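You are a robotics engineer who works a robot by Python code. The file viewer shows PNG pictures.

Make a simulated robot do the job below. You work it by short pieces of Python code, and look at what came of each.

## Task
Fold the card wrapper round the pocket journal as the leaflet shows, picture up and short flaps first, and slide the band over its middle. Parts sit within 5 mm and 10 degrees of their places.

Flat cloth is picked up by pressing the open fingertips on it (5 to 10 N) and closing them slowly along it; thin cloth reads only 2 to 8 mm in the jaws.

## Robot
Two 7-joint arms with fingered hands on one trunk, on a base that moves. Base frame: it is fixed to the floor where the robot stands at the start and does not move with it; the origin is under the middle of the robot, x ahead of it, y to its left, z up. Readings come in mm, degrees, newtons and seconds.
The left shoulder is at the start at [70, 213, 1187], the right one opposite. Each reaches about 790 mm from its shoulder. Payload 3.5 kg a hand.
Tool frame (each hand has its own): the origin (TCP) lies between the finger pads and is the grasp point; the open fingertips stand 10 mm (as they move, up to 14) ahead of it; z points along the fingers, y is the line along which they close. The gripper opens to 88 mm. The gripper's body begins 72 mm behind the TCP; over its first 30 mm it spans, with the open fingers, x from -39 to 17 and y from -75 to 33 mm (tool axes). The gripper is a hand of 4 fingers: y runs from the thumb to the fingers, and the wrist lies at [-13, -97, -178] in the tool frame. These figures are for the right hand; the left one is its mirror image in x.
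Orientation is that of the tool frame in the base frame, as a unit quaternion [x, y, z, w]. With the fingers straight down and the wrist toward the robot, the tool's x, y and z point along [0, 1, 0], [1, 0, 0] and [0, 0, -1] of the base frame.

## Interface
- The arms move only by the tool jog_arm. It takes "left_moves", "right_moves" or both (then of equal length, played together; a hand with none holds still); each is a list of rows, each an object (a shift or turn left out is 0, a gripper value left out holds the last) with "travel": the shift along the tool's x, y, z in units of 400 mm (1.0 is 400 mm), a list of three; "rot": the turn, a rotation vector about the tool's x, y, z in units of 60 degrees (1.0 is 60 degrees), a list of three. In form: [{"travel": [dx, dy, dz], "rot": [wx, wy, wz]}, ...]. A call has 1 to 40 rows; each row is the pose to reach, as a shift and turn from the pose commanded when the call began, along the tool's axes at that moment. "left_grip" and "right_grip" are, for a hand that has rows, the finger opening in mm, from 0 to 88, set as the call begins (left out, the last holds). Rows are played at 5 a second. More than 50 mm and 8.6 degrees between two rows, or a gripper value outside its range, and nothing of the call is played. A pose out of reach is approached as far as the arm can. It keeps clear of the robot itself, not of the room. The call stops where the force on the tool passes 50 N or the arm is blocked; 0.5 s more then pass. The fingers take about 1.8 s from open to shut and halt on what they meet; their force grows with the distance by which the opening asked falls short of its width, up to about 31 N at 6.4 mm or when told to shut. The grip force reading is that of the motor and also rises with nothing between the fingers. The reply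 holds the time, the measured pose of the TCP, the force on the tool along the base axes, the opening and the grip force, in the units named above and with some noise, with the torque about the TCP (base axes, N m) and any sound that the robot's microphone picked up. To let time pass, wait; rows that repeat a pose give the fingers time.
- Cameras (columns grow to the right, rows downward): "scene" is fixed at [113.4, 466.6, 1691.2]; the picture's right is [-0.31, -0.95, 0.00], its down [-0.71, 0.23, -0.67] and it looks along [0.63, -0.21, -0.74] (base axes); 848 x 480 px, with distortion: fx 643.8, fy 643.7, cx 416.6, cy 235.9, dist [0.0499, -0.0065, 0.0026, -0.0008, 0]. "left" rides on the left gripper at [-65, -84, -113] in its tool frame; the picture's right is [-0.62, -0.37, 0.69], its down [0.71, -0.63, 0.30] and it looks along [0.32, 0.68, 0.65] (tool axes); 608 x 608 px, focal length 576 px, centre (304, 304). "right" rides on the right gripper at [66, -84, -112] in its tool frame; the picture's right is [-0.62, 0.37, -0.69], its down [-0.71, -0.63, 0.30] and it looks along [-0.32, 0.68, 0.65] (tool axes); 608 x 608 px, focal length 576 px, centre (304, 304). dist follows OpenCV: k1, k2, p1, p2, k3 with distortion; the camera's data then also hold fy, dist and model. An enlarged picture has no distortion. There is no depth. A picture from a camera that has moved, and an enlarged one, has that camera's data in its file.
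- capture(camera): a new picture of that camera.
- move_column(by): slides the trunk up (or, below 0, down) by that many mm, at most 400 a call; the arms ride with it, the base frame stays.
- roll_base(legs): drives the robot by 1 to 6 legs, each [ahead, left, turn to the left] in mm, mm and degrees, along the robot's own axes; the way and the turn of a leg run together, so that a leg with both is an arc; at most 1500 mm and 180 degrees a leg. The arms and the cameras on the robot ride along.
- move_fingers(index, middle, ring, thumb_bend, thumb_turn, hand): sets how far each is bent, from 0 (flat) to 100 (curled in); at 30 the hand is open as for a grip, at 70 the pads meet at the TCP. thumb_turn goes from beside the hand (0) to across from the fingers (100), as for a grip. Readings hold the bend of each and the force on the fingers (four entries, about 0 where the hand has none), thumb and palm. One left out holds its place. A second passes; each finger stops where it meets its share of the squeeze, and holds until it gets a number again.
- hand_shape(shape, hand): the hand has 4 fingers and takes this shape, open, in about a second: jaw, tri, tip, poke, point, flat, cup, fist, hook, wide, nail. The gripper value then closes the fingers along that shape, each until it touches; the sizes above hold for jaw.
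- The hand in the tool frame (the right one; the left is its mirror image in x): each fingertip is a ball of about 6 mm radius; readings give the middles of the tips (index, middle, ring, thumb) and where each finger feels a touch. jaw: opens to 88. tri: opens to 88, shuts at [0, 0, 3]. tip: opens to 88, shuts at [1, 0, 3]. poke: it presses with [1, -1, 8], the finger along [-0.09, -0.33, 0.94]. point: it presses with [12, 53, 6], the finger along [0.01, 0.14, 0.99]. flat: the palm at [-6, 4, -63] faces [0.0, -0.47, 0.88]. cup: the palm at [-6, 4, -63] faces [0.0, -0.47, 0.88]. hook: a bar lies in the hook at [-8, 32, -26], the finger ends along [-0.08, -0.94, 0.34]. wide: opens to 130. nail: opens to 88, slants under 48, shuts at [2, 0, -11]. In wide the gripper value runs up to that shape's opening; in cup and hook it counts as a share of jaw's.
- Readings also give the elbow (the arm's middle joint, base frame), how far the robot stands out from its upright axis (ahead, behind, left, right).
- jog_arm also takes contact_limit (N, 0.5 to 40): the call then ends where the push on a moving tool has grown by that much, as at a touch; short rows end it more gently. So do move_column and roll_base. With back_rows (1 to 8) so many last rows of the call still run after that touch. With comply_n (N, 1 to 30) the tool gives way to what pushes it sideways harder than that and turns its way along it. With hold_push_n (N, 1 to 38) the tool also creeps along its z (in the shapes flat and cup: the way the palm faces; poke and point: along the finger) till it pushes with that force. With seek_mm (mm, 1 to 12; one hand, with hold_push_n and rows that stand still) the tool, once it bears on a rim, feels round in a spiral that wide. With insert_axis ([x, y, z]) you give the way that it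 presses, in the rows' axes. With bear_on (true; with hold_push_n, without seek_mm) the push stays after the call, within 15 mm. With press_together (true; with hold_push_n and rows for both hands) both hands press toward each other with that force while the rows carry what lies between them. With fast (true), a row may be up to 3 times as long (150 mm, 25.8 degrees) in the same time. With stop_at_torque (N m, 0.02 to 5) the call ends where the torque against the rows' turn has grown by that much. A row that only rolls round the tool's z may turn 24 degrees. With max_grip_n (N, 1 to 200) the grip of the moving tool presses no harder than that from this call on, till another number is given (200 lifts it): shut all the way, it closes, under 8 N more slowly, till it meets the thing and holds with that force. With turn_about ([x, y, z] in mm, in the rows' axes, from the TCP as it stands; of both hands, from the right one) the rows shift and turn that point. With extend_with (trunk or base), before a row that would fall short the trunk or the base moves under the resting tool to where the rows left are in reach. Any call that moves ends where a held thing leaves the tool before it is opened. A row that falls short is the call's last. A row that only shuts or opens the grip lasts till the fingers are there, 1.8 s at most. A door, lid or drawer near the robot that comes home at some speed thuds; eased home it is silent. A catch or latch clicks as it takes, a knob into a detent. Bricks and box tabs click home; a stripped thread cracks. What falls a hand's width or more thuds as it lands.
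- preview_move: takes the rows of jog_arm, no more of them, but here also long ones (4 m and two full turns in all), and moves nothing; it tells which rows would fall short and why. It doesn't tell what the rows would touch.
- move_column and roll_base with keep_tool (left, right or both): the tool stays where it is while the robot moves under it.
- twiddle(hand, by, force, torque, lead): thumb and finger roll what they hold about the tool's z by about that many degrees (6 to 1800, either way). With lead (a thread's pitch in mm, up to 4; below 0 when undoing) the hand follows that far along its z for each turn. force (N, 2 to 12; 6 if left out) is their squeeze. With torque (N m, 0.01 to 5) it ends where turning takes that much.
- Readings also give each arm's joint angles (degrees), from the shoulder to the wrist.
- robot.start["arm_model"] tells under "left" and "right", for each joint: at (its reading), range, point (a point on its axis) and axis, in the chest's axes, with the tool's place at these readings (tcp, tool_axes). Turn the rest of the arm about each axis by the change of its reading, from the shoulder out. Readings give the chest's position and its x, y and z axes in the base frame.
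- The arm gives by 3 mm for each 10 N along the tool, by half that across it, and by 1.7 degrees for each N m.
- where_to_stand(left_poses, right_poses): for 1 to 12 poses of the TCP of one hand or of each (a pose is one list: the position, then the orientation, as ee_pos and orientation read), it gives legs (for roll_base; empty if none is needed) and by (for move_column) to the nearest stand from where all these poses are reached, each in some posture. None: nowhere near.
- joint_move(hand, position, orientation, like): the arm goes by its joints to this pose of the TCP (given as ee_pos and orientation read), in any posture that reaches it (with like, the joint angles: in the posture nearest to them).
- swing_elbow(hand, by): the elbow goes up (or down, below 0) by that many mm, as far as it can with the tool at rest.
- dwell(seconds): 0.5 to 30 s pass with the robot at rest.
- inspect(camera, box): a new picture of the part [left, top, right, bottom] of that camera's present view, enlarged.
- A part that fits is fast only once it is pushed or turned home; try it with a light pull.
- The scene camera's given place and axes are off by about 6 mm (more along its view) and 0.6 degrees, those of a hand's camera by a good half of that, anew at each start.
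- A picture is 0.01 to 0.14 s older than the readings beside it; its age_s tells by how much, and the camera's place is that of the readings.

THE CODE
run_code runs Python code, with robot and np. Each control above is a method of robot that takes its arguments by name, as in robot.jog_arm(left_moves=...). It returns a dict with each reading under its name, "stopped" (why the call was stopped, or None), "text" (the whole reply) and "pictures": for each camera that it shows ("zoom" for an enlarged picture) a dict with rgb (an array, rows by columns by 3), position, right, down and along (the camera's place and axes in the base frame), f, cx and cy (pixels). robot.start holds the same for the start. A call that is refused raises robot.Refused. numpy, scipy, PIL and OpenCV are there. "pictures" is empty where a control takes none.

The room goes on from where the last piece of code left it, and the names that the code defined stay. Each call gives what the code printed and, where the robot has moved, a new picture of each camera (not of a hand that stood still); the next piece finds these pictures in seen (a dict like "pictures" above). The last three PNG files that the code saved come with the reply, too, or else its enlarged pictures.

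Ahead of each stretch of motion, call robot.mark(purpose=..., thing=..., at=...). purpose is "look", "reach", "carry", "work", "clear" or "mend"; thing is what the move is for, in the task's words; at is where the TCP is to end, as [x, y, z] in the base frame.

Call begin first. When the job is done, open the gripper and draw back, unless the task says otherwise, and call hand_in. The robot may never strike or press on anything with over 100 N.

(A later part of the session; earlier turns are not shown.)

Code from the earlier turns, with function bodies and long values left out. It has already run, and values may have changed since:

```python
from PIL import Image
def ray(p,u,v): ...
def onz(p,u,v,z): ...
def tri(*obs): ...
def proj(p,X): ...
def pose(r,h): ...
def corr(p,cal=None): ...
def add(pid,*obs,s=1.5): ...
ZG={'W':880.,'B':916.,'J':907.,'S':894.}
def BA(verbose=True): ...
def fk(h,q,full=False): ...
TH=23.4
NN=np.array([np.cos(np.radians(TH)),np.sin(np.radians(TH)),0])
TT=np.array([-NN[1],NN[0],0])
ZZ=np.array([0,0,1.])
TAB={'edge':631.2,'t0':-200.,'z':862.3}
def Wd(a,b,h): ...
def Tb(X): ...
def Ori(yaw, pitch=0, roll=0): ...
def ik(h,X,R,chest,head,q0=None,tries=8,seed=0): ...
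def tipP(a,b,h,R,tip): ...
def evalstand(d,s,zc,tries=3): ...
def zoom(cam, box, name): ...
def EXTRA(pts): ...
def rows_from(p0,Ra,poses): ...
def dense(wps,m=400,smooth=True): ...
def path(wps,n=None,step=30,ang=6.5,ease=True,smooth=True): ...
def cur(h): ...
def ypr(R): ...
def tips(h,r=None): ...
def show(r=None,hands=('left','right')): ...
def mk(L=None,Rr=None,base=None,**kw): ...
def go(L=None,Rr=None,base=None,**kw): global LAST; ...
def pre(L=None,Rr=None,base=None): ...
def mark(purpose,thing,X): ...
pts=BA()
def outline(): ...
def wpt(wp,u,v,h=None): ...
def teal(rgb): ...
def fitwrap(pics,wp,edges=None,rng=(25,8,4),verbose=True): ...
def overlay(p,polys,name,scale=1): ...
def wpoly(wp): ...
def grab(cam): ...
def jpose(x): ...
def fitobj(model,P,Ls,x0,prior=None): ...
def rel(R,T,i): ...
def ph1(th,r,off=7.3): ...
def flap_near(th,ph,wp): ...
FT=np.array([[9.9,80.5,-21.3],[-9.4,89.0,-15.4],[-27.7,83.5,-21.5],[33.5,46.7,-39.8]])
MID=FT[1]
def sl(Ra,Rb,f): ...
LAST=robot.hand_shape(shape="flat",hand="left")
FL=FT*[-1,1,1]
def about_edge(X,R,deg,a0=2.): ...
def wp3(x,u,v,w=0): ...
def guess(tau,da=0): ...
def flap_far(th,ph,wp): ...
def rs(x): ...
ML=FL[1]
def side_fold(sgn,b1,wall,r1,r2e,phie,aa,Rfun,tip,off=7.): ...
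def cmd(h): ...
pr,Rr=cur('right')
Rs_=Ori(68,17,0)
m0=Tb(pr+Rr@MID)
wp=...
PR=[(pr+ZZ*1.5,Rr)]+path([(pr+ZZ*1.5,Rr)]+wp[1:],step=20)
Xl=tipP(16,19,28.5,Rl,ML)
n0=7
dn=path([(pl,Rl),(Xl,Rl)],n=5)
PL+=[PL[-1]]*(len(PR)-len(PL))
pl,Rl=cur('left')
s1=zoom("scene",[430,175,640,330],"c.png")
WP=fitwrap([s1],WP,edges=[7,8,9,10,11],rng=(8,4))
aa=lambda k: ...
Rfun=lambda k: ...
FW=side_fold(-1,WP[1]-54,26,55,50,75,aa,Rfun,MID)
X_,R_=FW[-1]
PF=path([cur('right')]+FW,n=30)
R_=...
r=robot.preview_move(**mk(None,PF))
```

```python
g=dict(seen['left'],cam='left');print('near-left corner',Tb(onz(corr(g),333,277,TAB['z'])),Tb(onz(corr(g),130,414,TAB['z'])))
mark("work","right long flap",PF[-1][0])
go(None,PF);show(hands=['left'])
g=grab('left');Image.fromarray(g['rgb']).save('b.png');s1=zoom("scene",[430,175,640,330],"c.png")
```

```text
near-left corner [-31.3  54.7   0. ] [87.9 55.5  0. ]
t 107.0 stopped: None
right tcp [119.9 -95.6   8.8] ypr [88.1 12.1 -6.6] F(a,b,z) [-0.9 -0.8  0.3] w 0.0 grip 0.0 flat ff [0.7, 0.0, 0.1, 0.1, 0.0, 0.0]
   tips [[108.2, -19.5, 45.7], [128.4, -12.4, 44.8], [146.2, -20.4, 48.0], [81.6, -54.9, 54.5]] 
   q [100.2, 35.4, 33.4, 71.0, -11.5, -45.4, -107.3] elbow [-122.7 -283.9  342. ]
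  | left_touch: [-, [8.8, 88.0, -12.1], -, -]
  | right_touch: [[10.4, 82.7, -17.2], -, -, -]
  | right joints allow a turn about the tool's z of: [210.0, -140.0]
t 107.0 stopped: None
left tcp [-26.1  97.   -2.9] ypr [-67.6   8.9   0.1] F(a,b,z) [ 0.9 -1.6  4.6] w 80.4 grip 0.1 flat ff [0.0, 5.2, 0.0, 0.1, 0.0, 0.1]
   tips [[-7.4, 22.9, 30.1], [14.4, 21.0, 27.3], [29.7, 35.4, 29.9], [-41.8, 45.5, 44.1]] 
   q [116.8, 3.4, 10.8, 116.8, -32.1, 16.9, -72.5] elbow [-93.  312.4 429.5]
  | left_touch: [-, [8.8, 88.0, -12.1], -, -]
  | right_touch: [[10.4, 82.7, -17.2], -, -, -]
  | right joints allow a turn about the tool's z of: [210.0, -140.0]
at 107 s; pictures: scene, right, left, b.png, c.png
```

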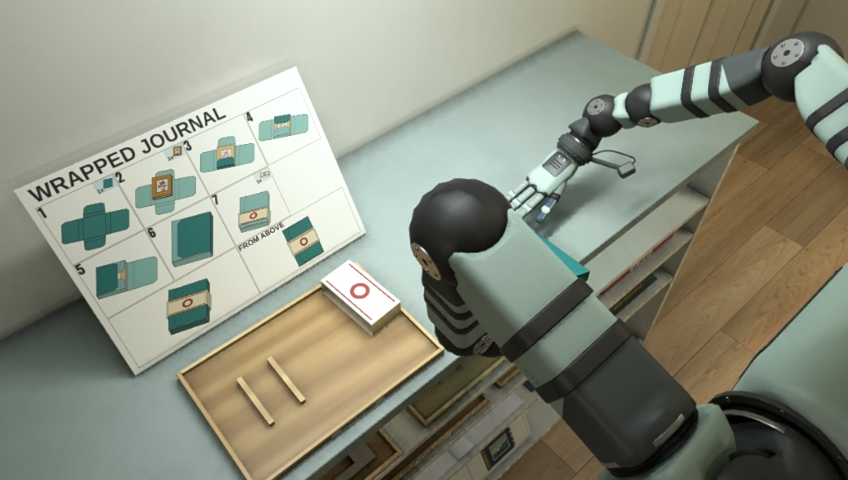

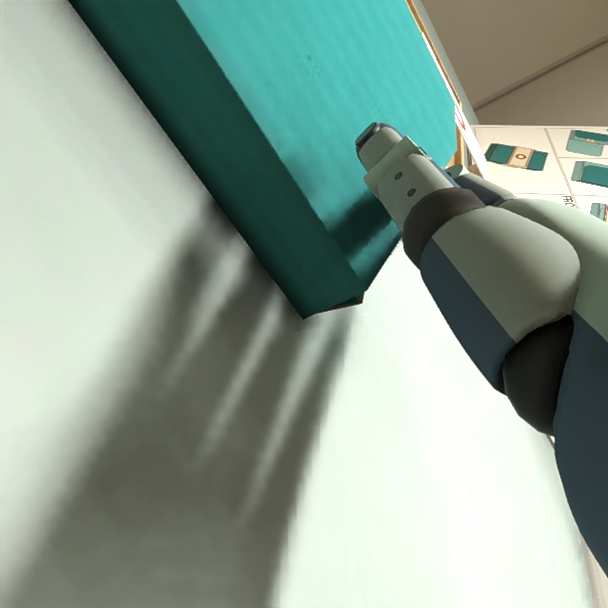

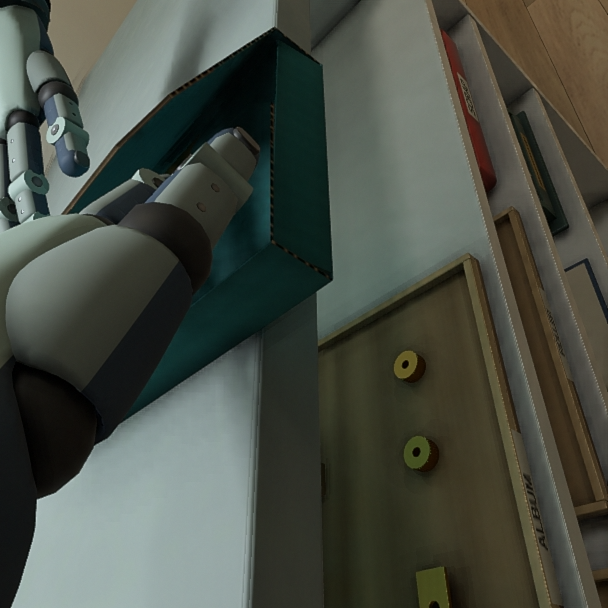

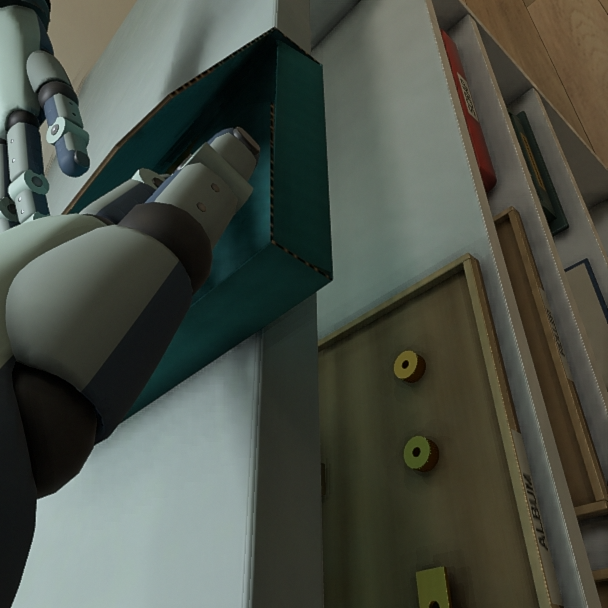

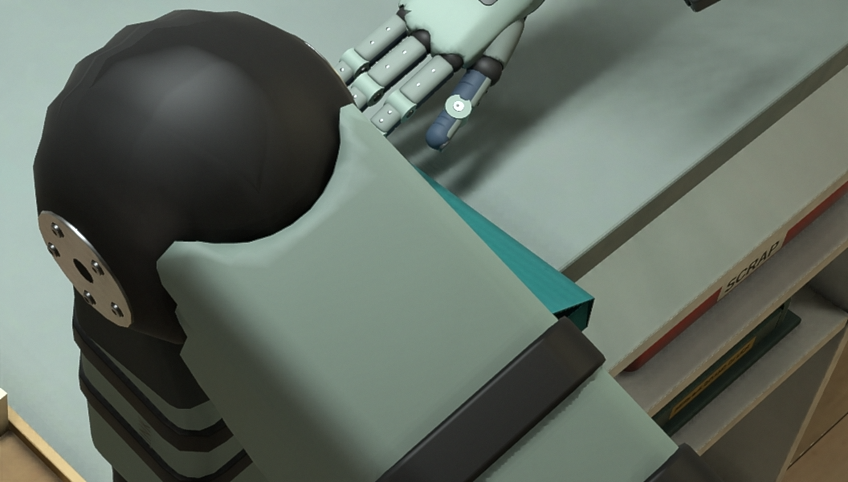

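```python
pl,Rl=cur('left');pr,Rr=cur('right');IR=FT[0]
R2=Ori(-45,4,0);X2=Wd(45,185,72)
wp=[(pl,Rl),(tipP(14,22,35,Rl,ML),Rl),(tipP(8,45,41,Rl,ML),Rl),(tipP(12,78,54,Ori(-64,8),ML),Ori(-64,8)),(X2,R2)]
PL=[(pl+ZZ*3,Rl)]+path([(pl+ZZ*3,Rl)]+wp[1:],n=13)
for X,R_ in PL: print([Tb(X+R_@t).round(0).tolist() for t in FL])
PR=[(pr,Rr)]*8+path([(pr,Rr),(tipP(108,-14,32,Rr,IR),Rr)],n=6)
r=robot.preview_move(**mk(PL,PR,base={'left':cmd('left')}));print(r['text'][:100])
mark("work","right long flap",PR[-1][0])
if 'every row is in reach' in r['text']:
    go(PL,PR,base={'left':cmd('left')})
    pr,Rr=cur('right')
    go(None,[(pr,Rr)]*4,hold_push_n=5,bear_on=True)
s1=zoom("scene",[430,175,640,330],"c.png")
```

```text
[[-6.0, 23.0, 34.0], [15.0, 21.0, 29.0], [30.0, 34.0, 34.0], [-42.0, 47.0, 47.0]]
[[-7.0, 23.0, 37.0], [15.0, 22.0, 32.0], [29.0, 34.0, 37.0], [-42.0, 47.0, 50.0]]
[[-10.0, 29.0, 42.0], [12.0, 27.0, 38.0], [26.0, 40.0, 43.0], [-45.0, 53.0, 55.0]]
[[-13.0, 44.0, 45.0], [8.0, 42.0, 40.0], [23.0, 55.0, 45.0], [-49.0, 68.0, 58.0]]
[[-12.0, 60.0, 50.0], [9.0, 59.0, 45.0], [24.0, 72.0, 51.0], [-48.0, 83.0, 63.0]]
[[-10.0, 75.0, 57.0], [11.0, 75.0, 52.0], [25.0, 89.0, 58.0], [-47.0, 97.0, 70.0]]
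[[-3.0, 87.0, 64.0], [18.0, 88.0, 60.0], [31.0, 102.0, 65.0], [-41.0, 107.0, 78.0]]
[[9.0, 97.0, 72.0], [31.0, 100.0, 67.0], [43.0, 115.0, 72.0], [-30.0, 115.0, 86.0]]
[[26.0, 106.0, 79.0], [47.0, 110.0, 73.0], [59.0, 126.0, 79.0], [-13.0, 121.0, 94.0]]
[[44.0, 113.0, 85.0], [65.0, 118.0, 80.0], [76.0, 134.0, 85.0], [4.0, 126.0, 100.0]]
[[63.0, 118.0, 90.0], [83.0, 123.0, 85.0], [93.0, 140.0, 91.0], [22.0, 129.0, 106.0]]
[[80.0, 121.0, 95.0], [100.0, 127.0, 90.0], [109.0, 144.0, 95.0], [38.0, 130.0, 111.0]]
[[90.0, 122.0, 98.0], [110.0, 129.0, 93.0], [119.0, 146.0, 98.0], [49.0, 130.0, 114.0]]
[[94.0, 122.0, 99.0], [114.0, 130.0, 94.0], [122.0, 147.0, 99.0], [52.0, 130.0, 115.0]]
every row is in reach
left fingertips at the last pose, as now bent (base frame): [[697.0, 217.0, 95
t 110.4 stopped: None
left tcp [ 44.5 183.9  73. ] ypr [-45.2   3.1   0.3] F(a,b,z) [0.2 0.5 0. ] w 0.0 grip 0.1 flat ff [0.0, 0.1, 0.1, 0.0, 0.0, 0.1]
   tips [[93.9, 119.9, 99.1], [112.8, 127.3, 94.4], [121.6, 146.2, 97.8], [52.8, 127.0, 115.5]] 
   q [134.8, 6.5, 4.6, 117.7, -21.3, 10.8, -47.2] elbow [-142.2  330.4  510.2]
right tcp [119.9 -89.6  -4.5] ypr [87.8 12.2 -6.6] F(a,b,z) [-0.8 -0.8  1.6] w 80.5 grip 0.0 flat ff [1.2, 0.1, 0.0, 0.0, 0.0, 0.0]
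   tips [[109.5, -14.1, 31.5], [128.7, -6.5, 31.7], [146.5, -14.6, 34.9], [81.8, -48.8, 41.2]] 
   q [97.9, 34.4, 34.0, 70.0, -12.3, -44.2, -107.3] elbow [-117.3 -282.9  333.3]
  | right_touch: [[9.2, 80.0, -17.1], -, -, -]
  | left joints allow a turn about the tool's z of: [170.0, -60.0]
  | right joints allow a turn about the tool's z of: [200.0, -150.0]
t 111.5 stopped: None
right tcp [121.2 -89.6  -7.4] ypr [88.  12.3 -6.6] F(a,b,z) [ 0.2 -1.   2.5] w 0.2 grip 0.0 flat ff [3.1, 0.1, 0.1, 0.0, 0.0, 0.0]
   tips [[110.2, -13.8, 31.0], [129.8, -6.6, 29.0], [147.6, -14.6, 32.1], [83.0, -49.0, 38.5]] 
   q [97.1, 34.3, 34.2, 68.9, -12.7, -44.7, -107.3] elbow [-115.9 -277.9  328.2]
  | right_touch: [[10.4, 81.0, -18.2], -, -, -]
  | right joints allow a turn about the tool's z of: [200.0, -150.0]
at 111 s; pictures: scene, right, left, c.png
```

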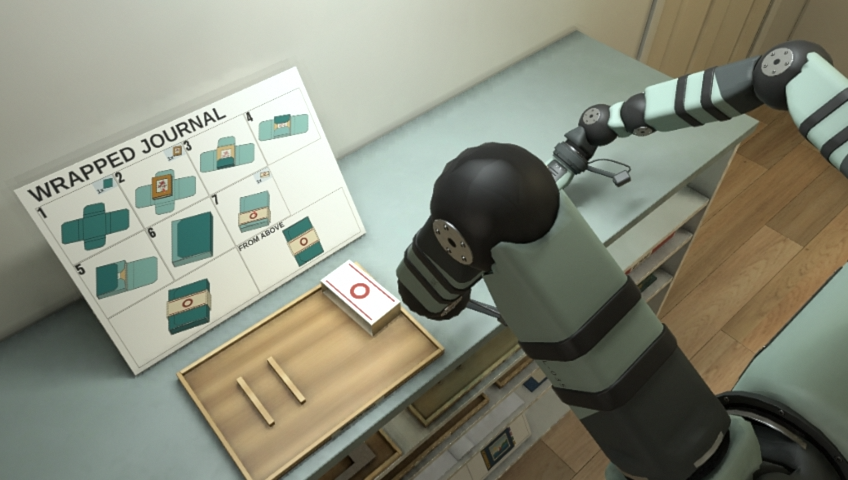

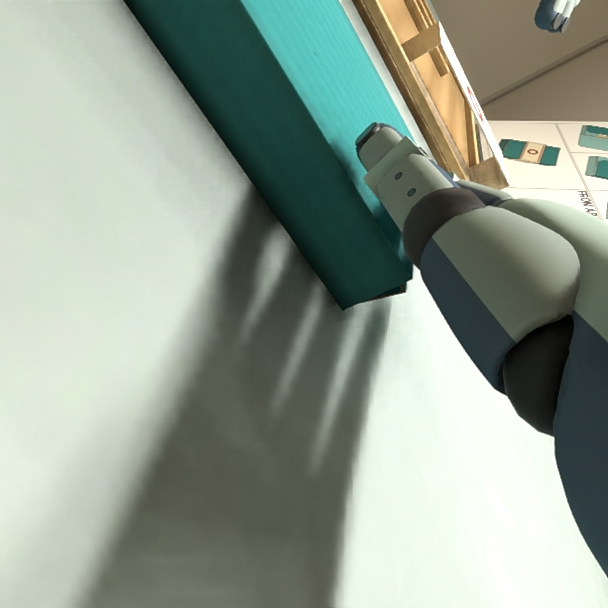

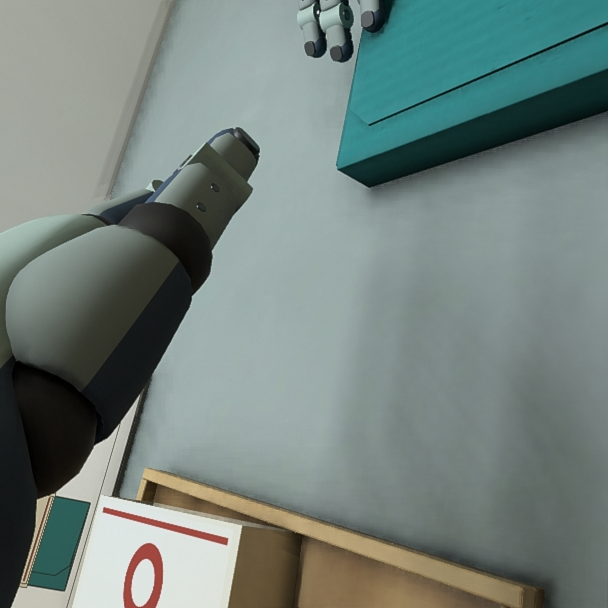

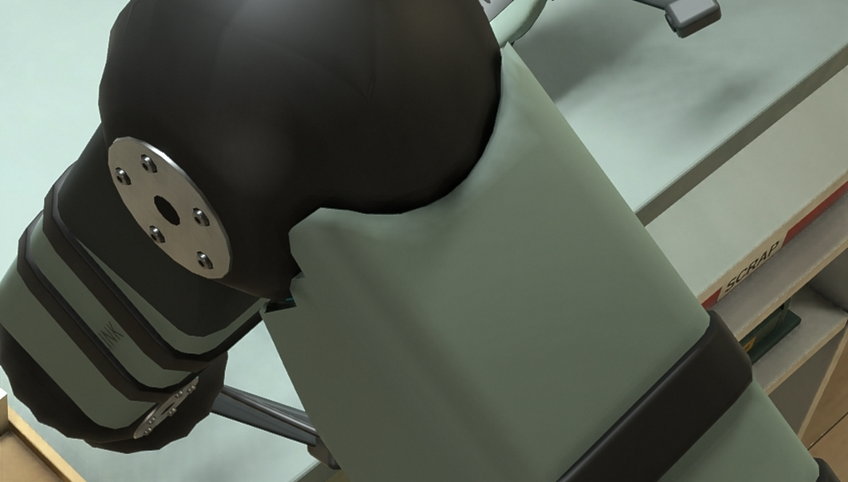

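```python
gA=dict(seen['left'],cam='left');gB=dict(seen['right'],cam='right');z0=TAB['z']
c=corr(gA);print('left base',Tb(onz(c,369,187,z0)),Tb(onz(c,607,119,z0)),'left top',Tb(onz(c,336,167,z0+24.5)),Tb(onz(c,607,69,z0+24.5)),'right flap tip',Tb(onz(c,369,124,z0+26)),Tb(onz(c,607,23,z0+26)))
c=corr(gB);print('right base',Tb(onz(c,343,310,z0)),Tb(onz(c,124,0,z0)),'right top',Tb(onz(c,412,277,z0+27.5)),Tb(onz(c,238,0,z0+27.5)))
Bc=np.mean([pts['B_'+k] for k in ('fl','fr','nl','nr')],0)
bd=pts['B_fl']+pts['B_fr']-pts['B_nl']-pts['B_nr'];by=np.degrees(np.arctan2(bd[1],bd[0]))-TH
print(Tb(Bc),by)
RB=Ori(by,0);XB=Bc-RB[:,0]*10+ZZ*(-13)
mark("reach","band",XB)
LAST=robot.hand_shape(shape="wide",hand="left")
pl,Rl=cur('left')
PL=path([(pl,Rl),(XB+ZZ*42-NN*22-TT*6,Ori(by-8,0)),(XB+ZZ*24,RB)],step=26)
r=robot.preview_move(**mk(PL));print(r['text'][:100])
if 'every row is in reach' in r['text']: go(PL,None,left_grip=130);print(LAST['left_fingertips'],LAST['left_bend']);show(hands=['right'])
```

```text
left base [121.9  57.9   0. ] [11.  59.3  0. ] left top [120.8  60.5  24.5] [ 2.  59.6 24.5] right flap tip [102.9  44.4  26. ] [ 2.3 42.6 26. ]
right base [125.8 -44.5   0. ] [ 19.3 -46.2   0. ] right top [121.2 -49.9  27.5] [ 35.2 -53.1  27.5]
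[172.2 252.8  37.5] 4.017404538051924
every row is in reach
left fingertips at the last pose, as now bent (base frame): [[787.0, 388.0, 92
t 115.1 stopped: None
left tcp [174.1 244.8  47.3] ypr [ 3.8 -0.2  0.1] F(a,b,z) [ 0.5  0.2 -1.2] w 129.3 grip 0.1 wide ff [0.1, 0.1, 0.0, 0.1, 0.0, 0.0]
   tips [[244.2, 244.5, 59.6], [245.4, 259.0, 58.7], [244.9, 273.4, 61.0], [103.4, 240.4, 60.1]] 
   q [122.9, -1.9, 9.2, 90.6, 11.8, 4.6, 5.4] elbow [-107.8  283.5  456.2]
  | right_touch: [[10.5, 79.8, -16.9], -, -, -]
  | left joints allow a turn about the tool's z of: [100.0, -70.0]
[[-4.9, 69.8, -12.6], [9.4, 72.0, -11.7], [23.9, 72.5, -13.9], [0.4, -70.9, -12.6]] [13.0, 15.0, 12.0, 0.0, 100.0]
t 115.1 stopped: None
right tcp [120.1 -89.6  -7. ] ypr [88.1 12.6 -6.5] F(a,b,z) [0.9 1.3 5.2] w 80.5 grip 0.1 flat ff [5.2, 0.1, 0.1, 0.0, 0.1, 0.0]
   tips [[108.5, -14.1, 29.9], [128.5, -6.8, 29.7], [146.3, -14.8, 32.8], [81.8, -49.4, 39.1]] 
   q [97.0, 34.4, 34.4, 68.9, -13.0, -45.0, -107.3] elbow [-117.  -281.4  329.1]
  | right_touch: [[10.5, 79.8, -16.9], -, -, -]
  | left joints allow a turn about the tool's z of: [100.0, -70.0]
at 115 s; pictures: scene, right, left
```

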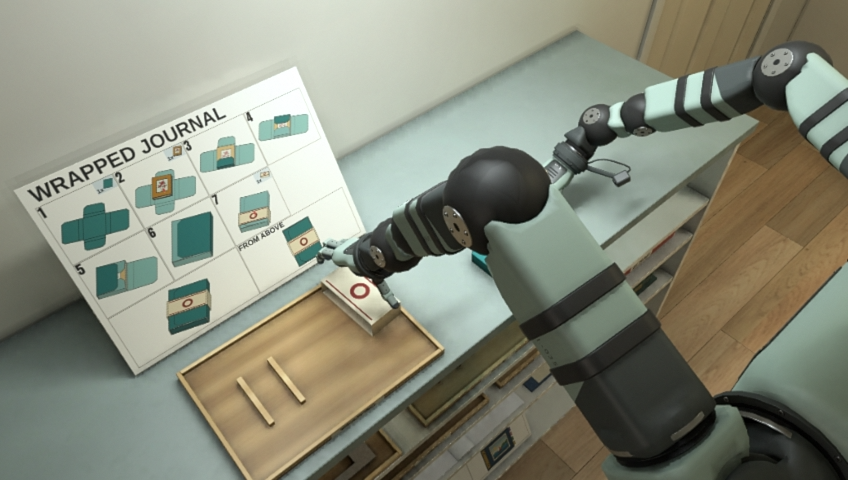

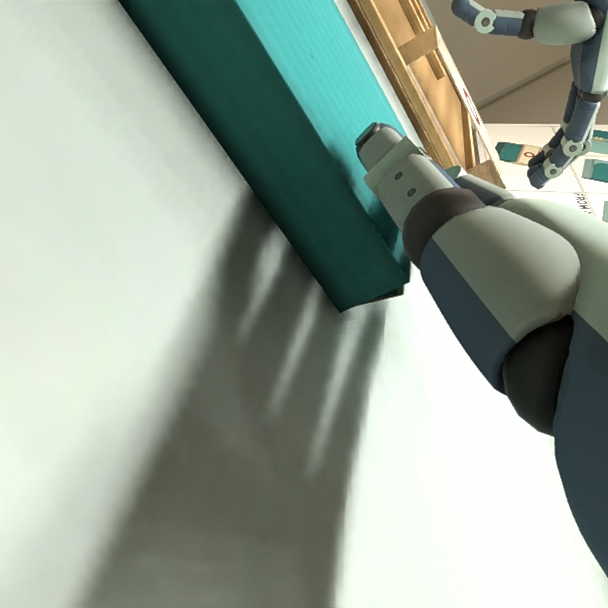

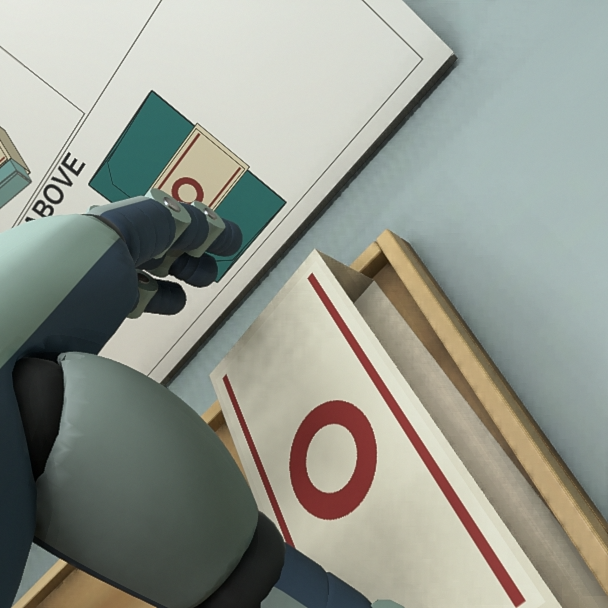

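```python
gC=grab('left');c=corr(gC)
for k,uv in [('B_fr',(316,249)),('B_fl',(210,375))]: print(k,proj(c,pts[k]),Tb(onz(c,*uv,ZG['B'])),Tb(pts[k]))
print('right edge',Tb(onz(c,546,607,ZG['B'])),'ring',Tb(onz(c,333,459,ZG['B'])))
pl,Rl=cur('left')
XB=Bc-RB[:,0]*10+ZZ*(-17)
print(Tb(XB))
mark("reach","band",XB)
go(path([(pl,Rl),(XB+ZZ*16,RB),(XB,RB)],n=6),None,contact_limit=3)
```

```text
B_fr [316.4 244.9] [232.6 227.8  37.5] [233.8 227.   37.5]
B_fl [211.4 371.3] [228.7 288.1  37.5] [229.5 286.9  37.5]
right edge [117.2 222.5  37.5] ring [170.5 253.6  37.5]
[172.9 242.8  20.5]
t 117.1 stopped: stopped in row 6 (left hand): the force on the tool changed by as much as was asked; the commanded pose now lies on the row's line, as far along as the tool got
left tcp [171.  243.9  23.7] ypr [ 3.9 -0.2  0. ] F(a,b,z) [ 0.5 -1.   1. ] w 129.3 grip 0.0 wide ff [0.0, 0.0, 0.0, 0.2, 1.1, 0.0]
   tips [[241.0, 243.7, 36.1], [242.2, 258.2, 35.2], [241.7, 272.7, 37.4], [100.9, 238.9, 37.9]] 
   q [119.4, -2.3, 8.9, 89.2, 11.6, 6.6, 5.5] elbow [-98.  283.1 442.5]
  | left_touch: [-, -, -, [0.5, -59.0, -13.8]]
  | right_touch: [[10.1, 80.6, -16.0], -, -, -]
  | left joints allow a turn about the tool's z of: [100.0, -70.0]
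  | stopped in row 6 (left hand): the force on the tool changed by as much as was asked; the commanded pose now lies on the row's line, as far along as the tool got
at 117 s; pictures: scene, left
```

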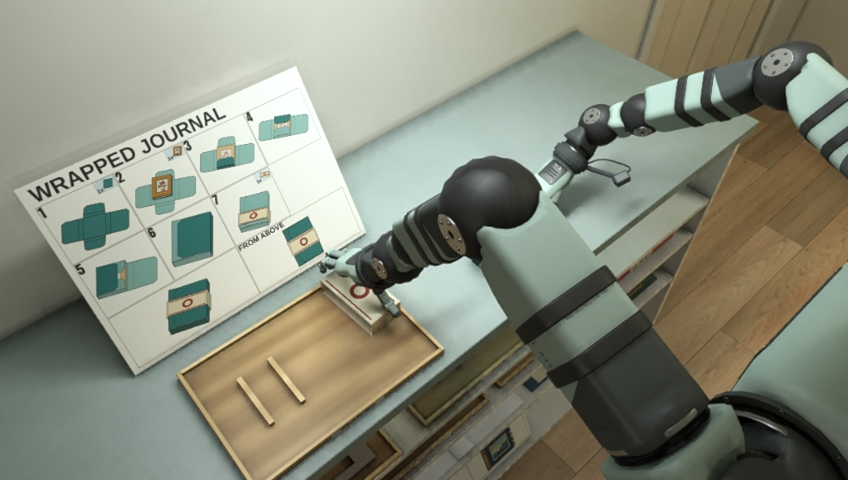

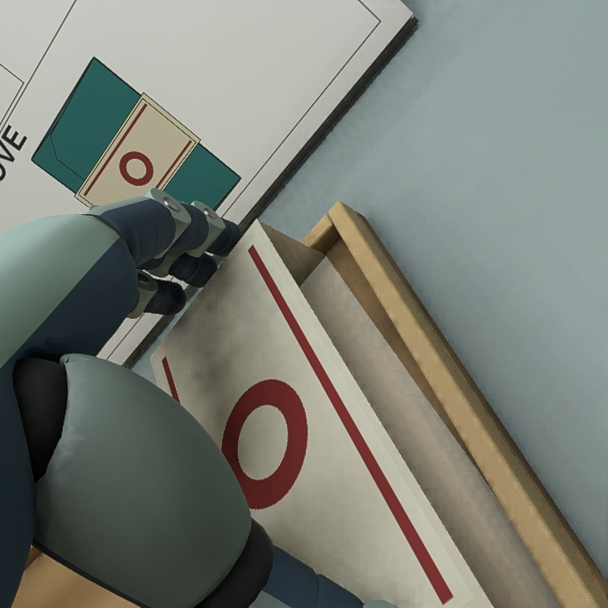

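```python
zr=zoom("right",[400,0,608,220],"a.png")
c=corr(zr);pl,Rl=cur('left')
for t in LAST['left_fingertips']: print(t,proj(c,pl+Rl@np.array(t)))
for k in ('B_nr','B_fr'): print(k,proj(c,pts[k]),proj(c,pts[k]-ZZ*31))
zs=zoom("scene",[300,230,430,345],"b.png")
def in_tool(p,u,v,x0,h='left'):
    o,d=ray(corr(p),u,v);P,R=cur(h);o=R.T@(o-P);d=R.T@d;return o+d*(x0-o[0])/d[0]
```

```text
[-4.9, 69.8, -12.6] [336.5 527.2]
[9.4, 72.0, -11.7] [330.6 511.5]
[23.9, 72.5, -13.9] [332.9 487. ]
[-0.1, -70.3, -14.0] [119.7  60. ]
B_nr [142.9 131.2] [ 26.1 200.6]
B_fr [336.7 528.5] [228. 577.]
at 117 s; pictures: a.png, b.png
```

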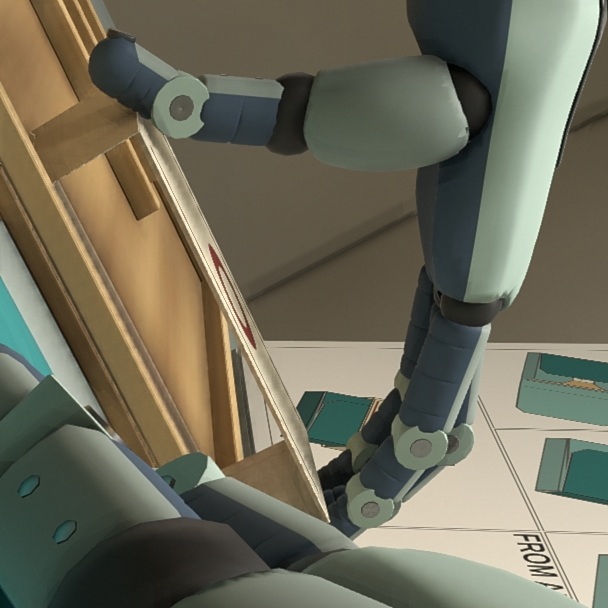

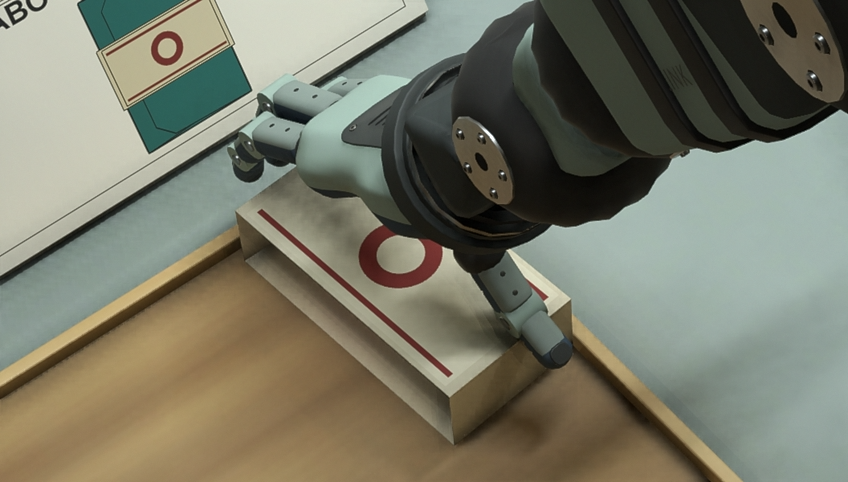

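```python
for nm,uv,x0 in [('thumb tip',(115,64),0),('thumb IP',(181,107),-7),('thumb MCP',(292,112),0),('thumb CMC',(462,97),0),('index MCP',(466,300),-5),('index PIP',(420,448),-12),('index DIP',(370,509),-12),('mid PIP',(452,443),2)]:
    print(nm,in_tool(zr,*uv,x0))
print('band corners in tool',[ (Rl.T@(pts[k]-pl)).round(1) for k in ('B_nr','B_fr')],in_tool(zr,140,113,-20),in_tool(zr,328,522,-20))
```

```text
thumb tip [  0.  -70.  -12.6]
thumb IP [ -7.  -54.6 -22.5]
thumb MCP [  0.  -38.1 -44.1]
thumb CMC [  0.  -20.8 -79.1]
index MCP [ -5.   24.8 -63.7]
index PIP [-12.   54.3 -40.4]
index DIP [-12.  65. -23.]
mid PIP [  2.   64.1 -47.8]
band corners in tool [array([-21.3, -57.8, -13.7]), array([-21.1,  61.4, -14. ])] [-20.  -61.5 -14.7] [-20.   59.1 -12.6]
at 117 s; pictures: none, as the robot has not moved
```

```python
pl,Rl=cur('left')
RB2=Ori(by,-3.0);hd=Ori(by,0)[:,1]
XB2=pl-hd*3.7;XB2[2]=TAB['z']+25.6
mark("reach","band",XB2)
go([(XB2+hd*1.5,sl(Rl,RB2,.6)),(XB2,RB2),(XB2,RB2)],None,base={'left':cmd('left')})
zr=zoom("right",[400,0,608,220],"a.png")
```

```text
t 117.9 stopped: None
left tcp [168.4 243.6  25.8] ypr [ 4.2 -2.6 -0.1] F(a,b,z) [ 0.7  0.7 -0.6] w 129.3 grip 0.0 wide ff [0.0, 0.0, 0.0, 0.0, 0.0, 0.0]
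   tips [[238.9, 243.8, 35.2], [240.0, 258.3, 34.2], [239.5, 272.8, 36.3], [98.2, 238.5, 41.6]] 
   q [119.8, -2.1, 9.2, 88.4, 11.8, 3.1, 5.6] elbow [-98.5 283.7 444. ]
  | right_touch: [[10.1, 80.2, -17.2], -, -, -]
  | left joints allow a turn about the tool's z of: [100.0, -70.0]
at 118 s; pictures: scene, a.png
```

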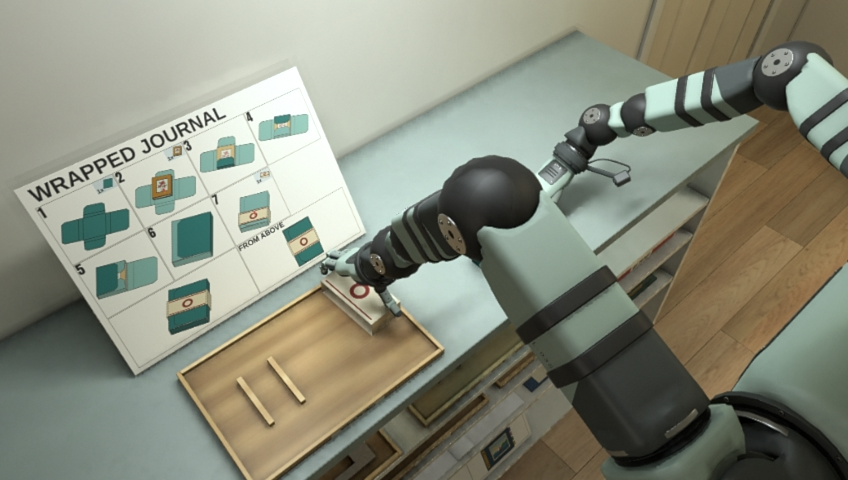

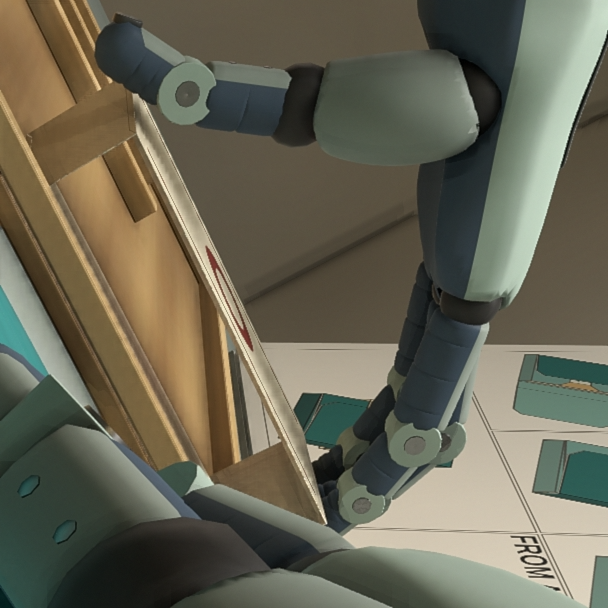

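```python
mark("reach","band",XB2)
pl,Rl=cur('left')
go([(pl,Rl)]*3,None,left_grip=100,max_grip_n=10)
print(LAST['left_fingertips'],LAST['left_bend'])
zr=zoom("right",[400,0,608,220],"a.png")
```

```text
t 119.2 stopped: None
left tcp [169.5 241.9  27.6] ypr [ 4.2 -2.6 -0.1] F(a,b,z) [0.8 0.3 3.6] w 118.1 grip 5.6 wide ff [3.1, 0.9, 0.9, 0.0, 5.2, 0.0]
   tips [[233.5, 241.3, 30.8], [231.9, 255.4, 29.4], [230.5, 269.5, 32.0], [103.5, 237.1, 39.1]] 
   q [119.9, -2.0, 9.2, 88.3, 11.7, 2.9, 5.5] elbow [-98.5 283.7 444. ]
  | left_touch: [[-6.3, 57.4, -12.8], [9.1, 58.4, -4.6], [22.3, 58.1, -11.6], [1.1, -61.4, -8.0]]
  | right_touch: [[10.4, 80.3, -17.6], -, -, -]
  | left joints allow a turn about the tool's z of: [100.0, -70.0]
[[-5.3, 63.6, -6.1], [8.9, 63.1, -4.7], [23.1, 62.6, -7.3], [0.0, -66.6, -8.5]] [20.0, 22.0, 20.0, 0.0, 100.0]
at 119 s; pictures: scene, left, a.png
```

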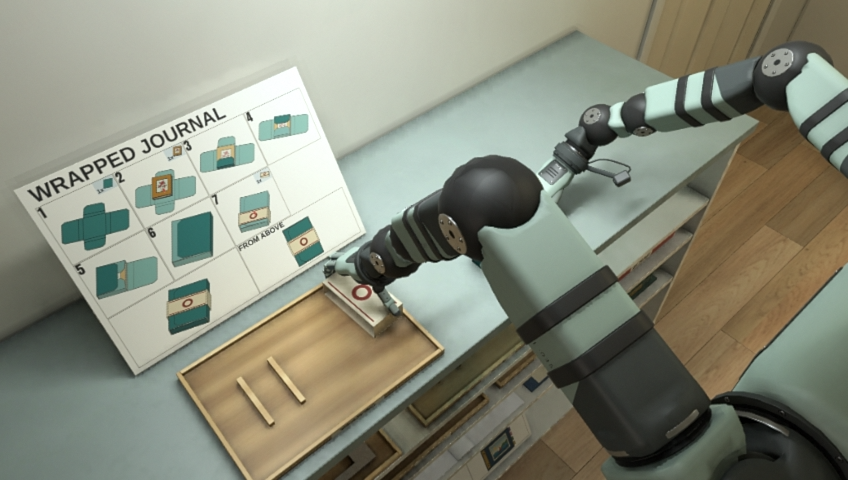

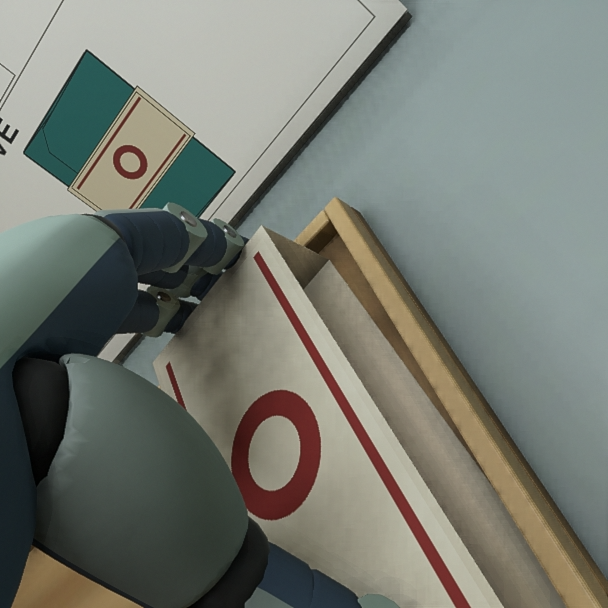

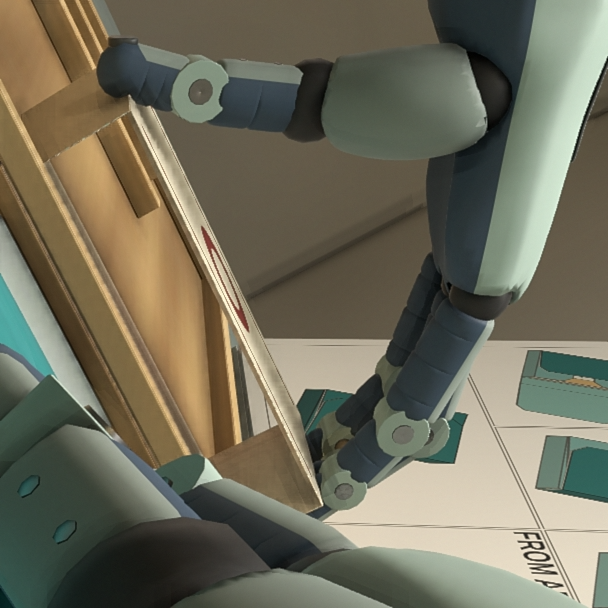

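```python
pl,Rl=cur('left')
mark("carry","band",Wd(-100,4,25))
go(path([(pl,Rl),(pl+ZZ*14,Rl),(pl+ZZ*32-NN*12,Rl)],n=6),None,base={'left':cmd('left')})
print(LAST['left_fingertips'],LAST['left_bend'])
zr=zoom("right",[400,0,608,220],"a.png")
```

```text
t 120.5 stopped: stopped in row 5 (left hand): the held thing left the tool; the commanded pose is now the measured one
left tcp [168.6 242.9  43. ] ypr [ 4.2 -2.3 -0.2] F(a,b,z) [1.4 0.7 1.4] w 104.9 grip 3.0 wide ff [1.0, 0.8, 0.1, 0.0, 0.0, 0.1]
   tips [[225.7, 241.8, 43.4], [225.8, 255.8, 41.3], [223.0, 269.9, 44.5], [110.2, 239.1, 47.8]] 
   q [122.5, -2.0, 9.5, 89.8, 12.0, 1.9, 5.6] elbow [-103.4  282.4  456. ]
  | left_touch: [[-5.5, 54.1, 2.4], [8.3, 53.7, 2.9], -, -]
  | right_touch: [[10.2, 79.6, -17.0], -, -, -]
  | left joints allow a turn about the tool's z of: [100.0, -70.0]
  | stopped in row 5 (left hand): the held thing left the tool; the commanded pose is now the measured one
[[-5.3, 56.8, -2.7], [8.7, 58.0, -0.7], [22.9, 56.1, -3.9], [0.4, -58.7, -2.5]] [25.0, 25.0, 25.0, 0.0, 100.0]
at 121 s; pictures: scene, right, left, a.png
```

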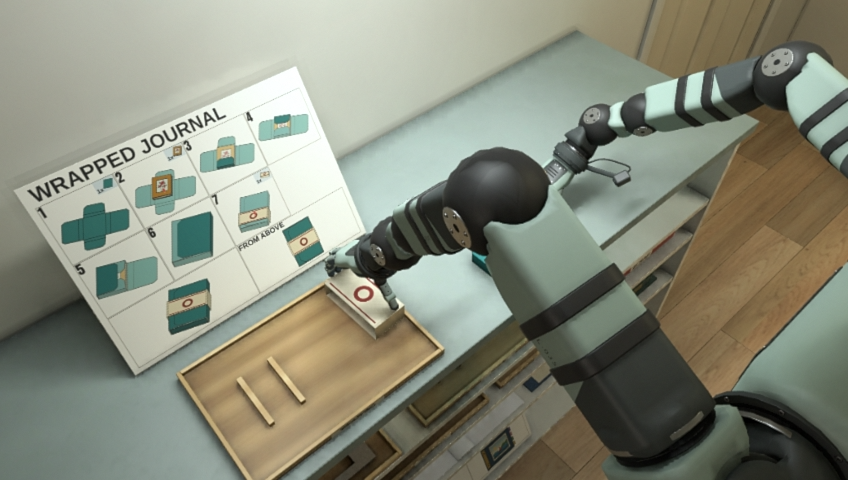

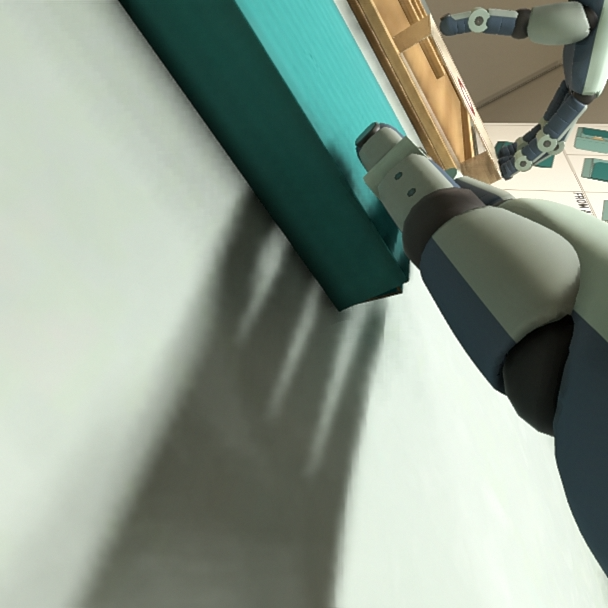

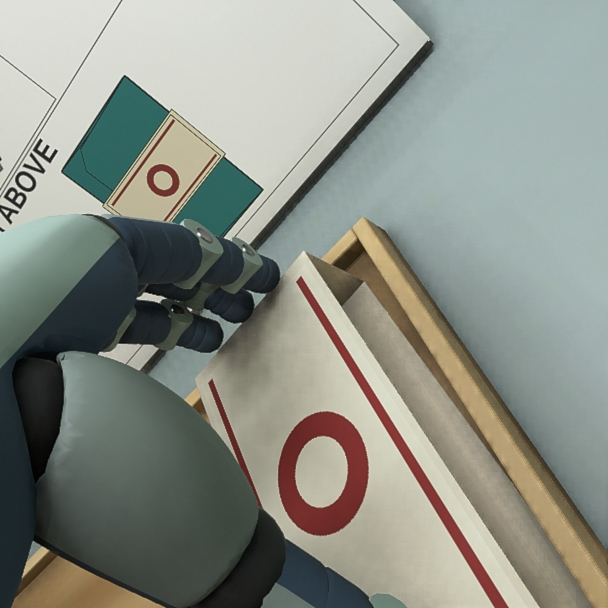

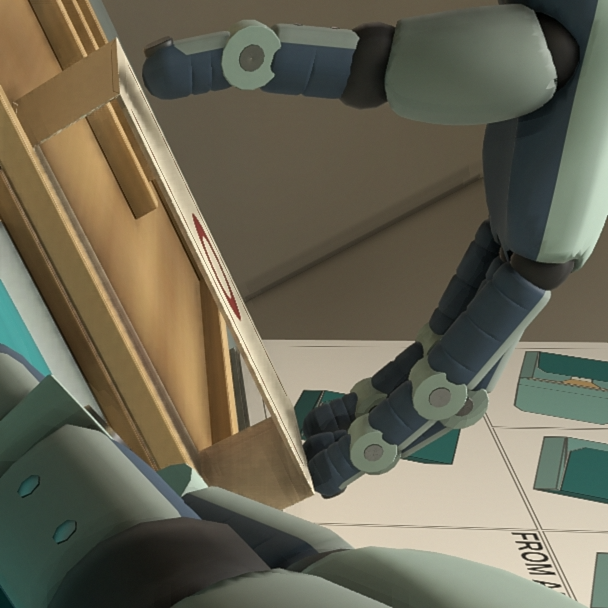

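```python
g=grab('left');c=corr(g)
BM={'fr':np.array([59.6,-30,0]),'fl':np.array([59.6,30,0]),'nr':np.array([-59.6,-30,0]),'nl':np.array([-59.6,30,0]),'c':np.zeros(3)}
for k in ('fr','fl','nr','nl'): BM['b'+k]=BM[k]-[0,0,31]
bx=fitobj(BM,[(g,'fr',304,251,1),(g,'fl',195,379,1.5),(g,'c',323,471,3),(g,'bfr',363,282,2)],[(g,'fr','nr',537,607,1)],[164,252,37.5,4,0,0],prior=np.array([20,20,.5,10,.3,.3]))
pr,Rr=cur('right')
Xe=pr-NN*16
mark("work","wrapped journal",Xe)
go(None,[(pr,Rr)]*2+path([(pr,Rr),(Xe,Rr)],n=6),hold_push_n=7)
gB=grab('right');c=corr(gB)
```

```text
pose [163.69, 253.2, 37.53, 3.25, -0.03, 0.01] sd [0.56, 0.29, 0.45, 0.22, 0.28, 0.27] res [-0.1, 0.3, 0.1, -0.2, -0.7, 0.0, 0.5, -0.2, 0.1, -0.0, 0.1, 0.1, -0.1, -0.1, 0.0]
t 122.7 stopped: None
right tcp [106.3 -89.7  -8.9] ypr [87.9 13.  -6.9] F(a,b,z) [1.9 0.1 8.3] w 80.8 grip 0.1 flat ff [7.7, 0.1, 0.0, 0.0, 0.0, 0.0]
   tips [[95.7, -15.3, 28.0], [114.7, -7.1, 28.4], [132.4, -15.2, 31.6], [67.8, -49.6, 37.2]] 
   q [98.8, 36.3, 32.7, 73.9, -13.4, -42.0, -108.5] elbow [-121.7 -289.9  337.5]
  | right_touch: [[8.8, 80.1, -17.9], -, -, -]
  | right joints allow a turn about the tool's z of: [210.0, -140.0]
at 123 s; pictures: scene, right, left
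```

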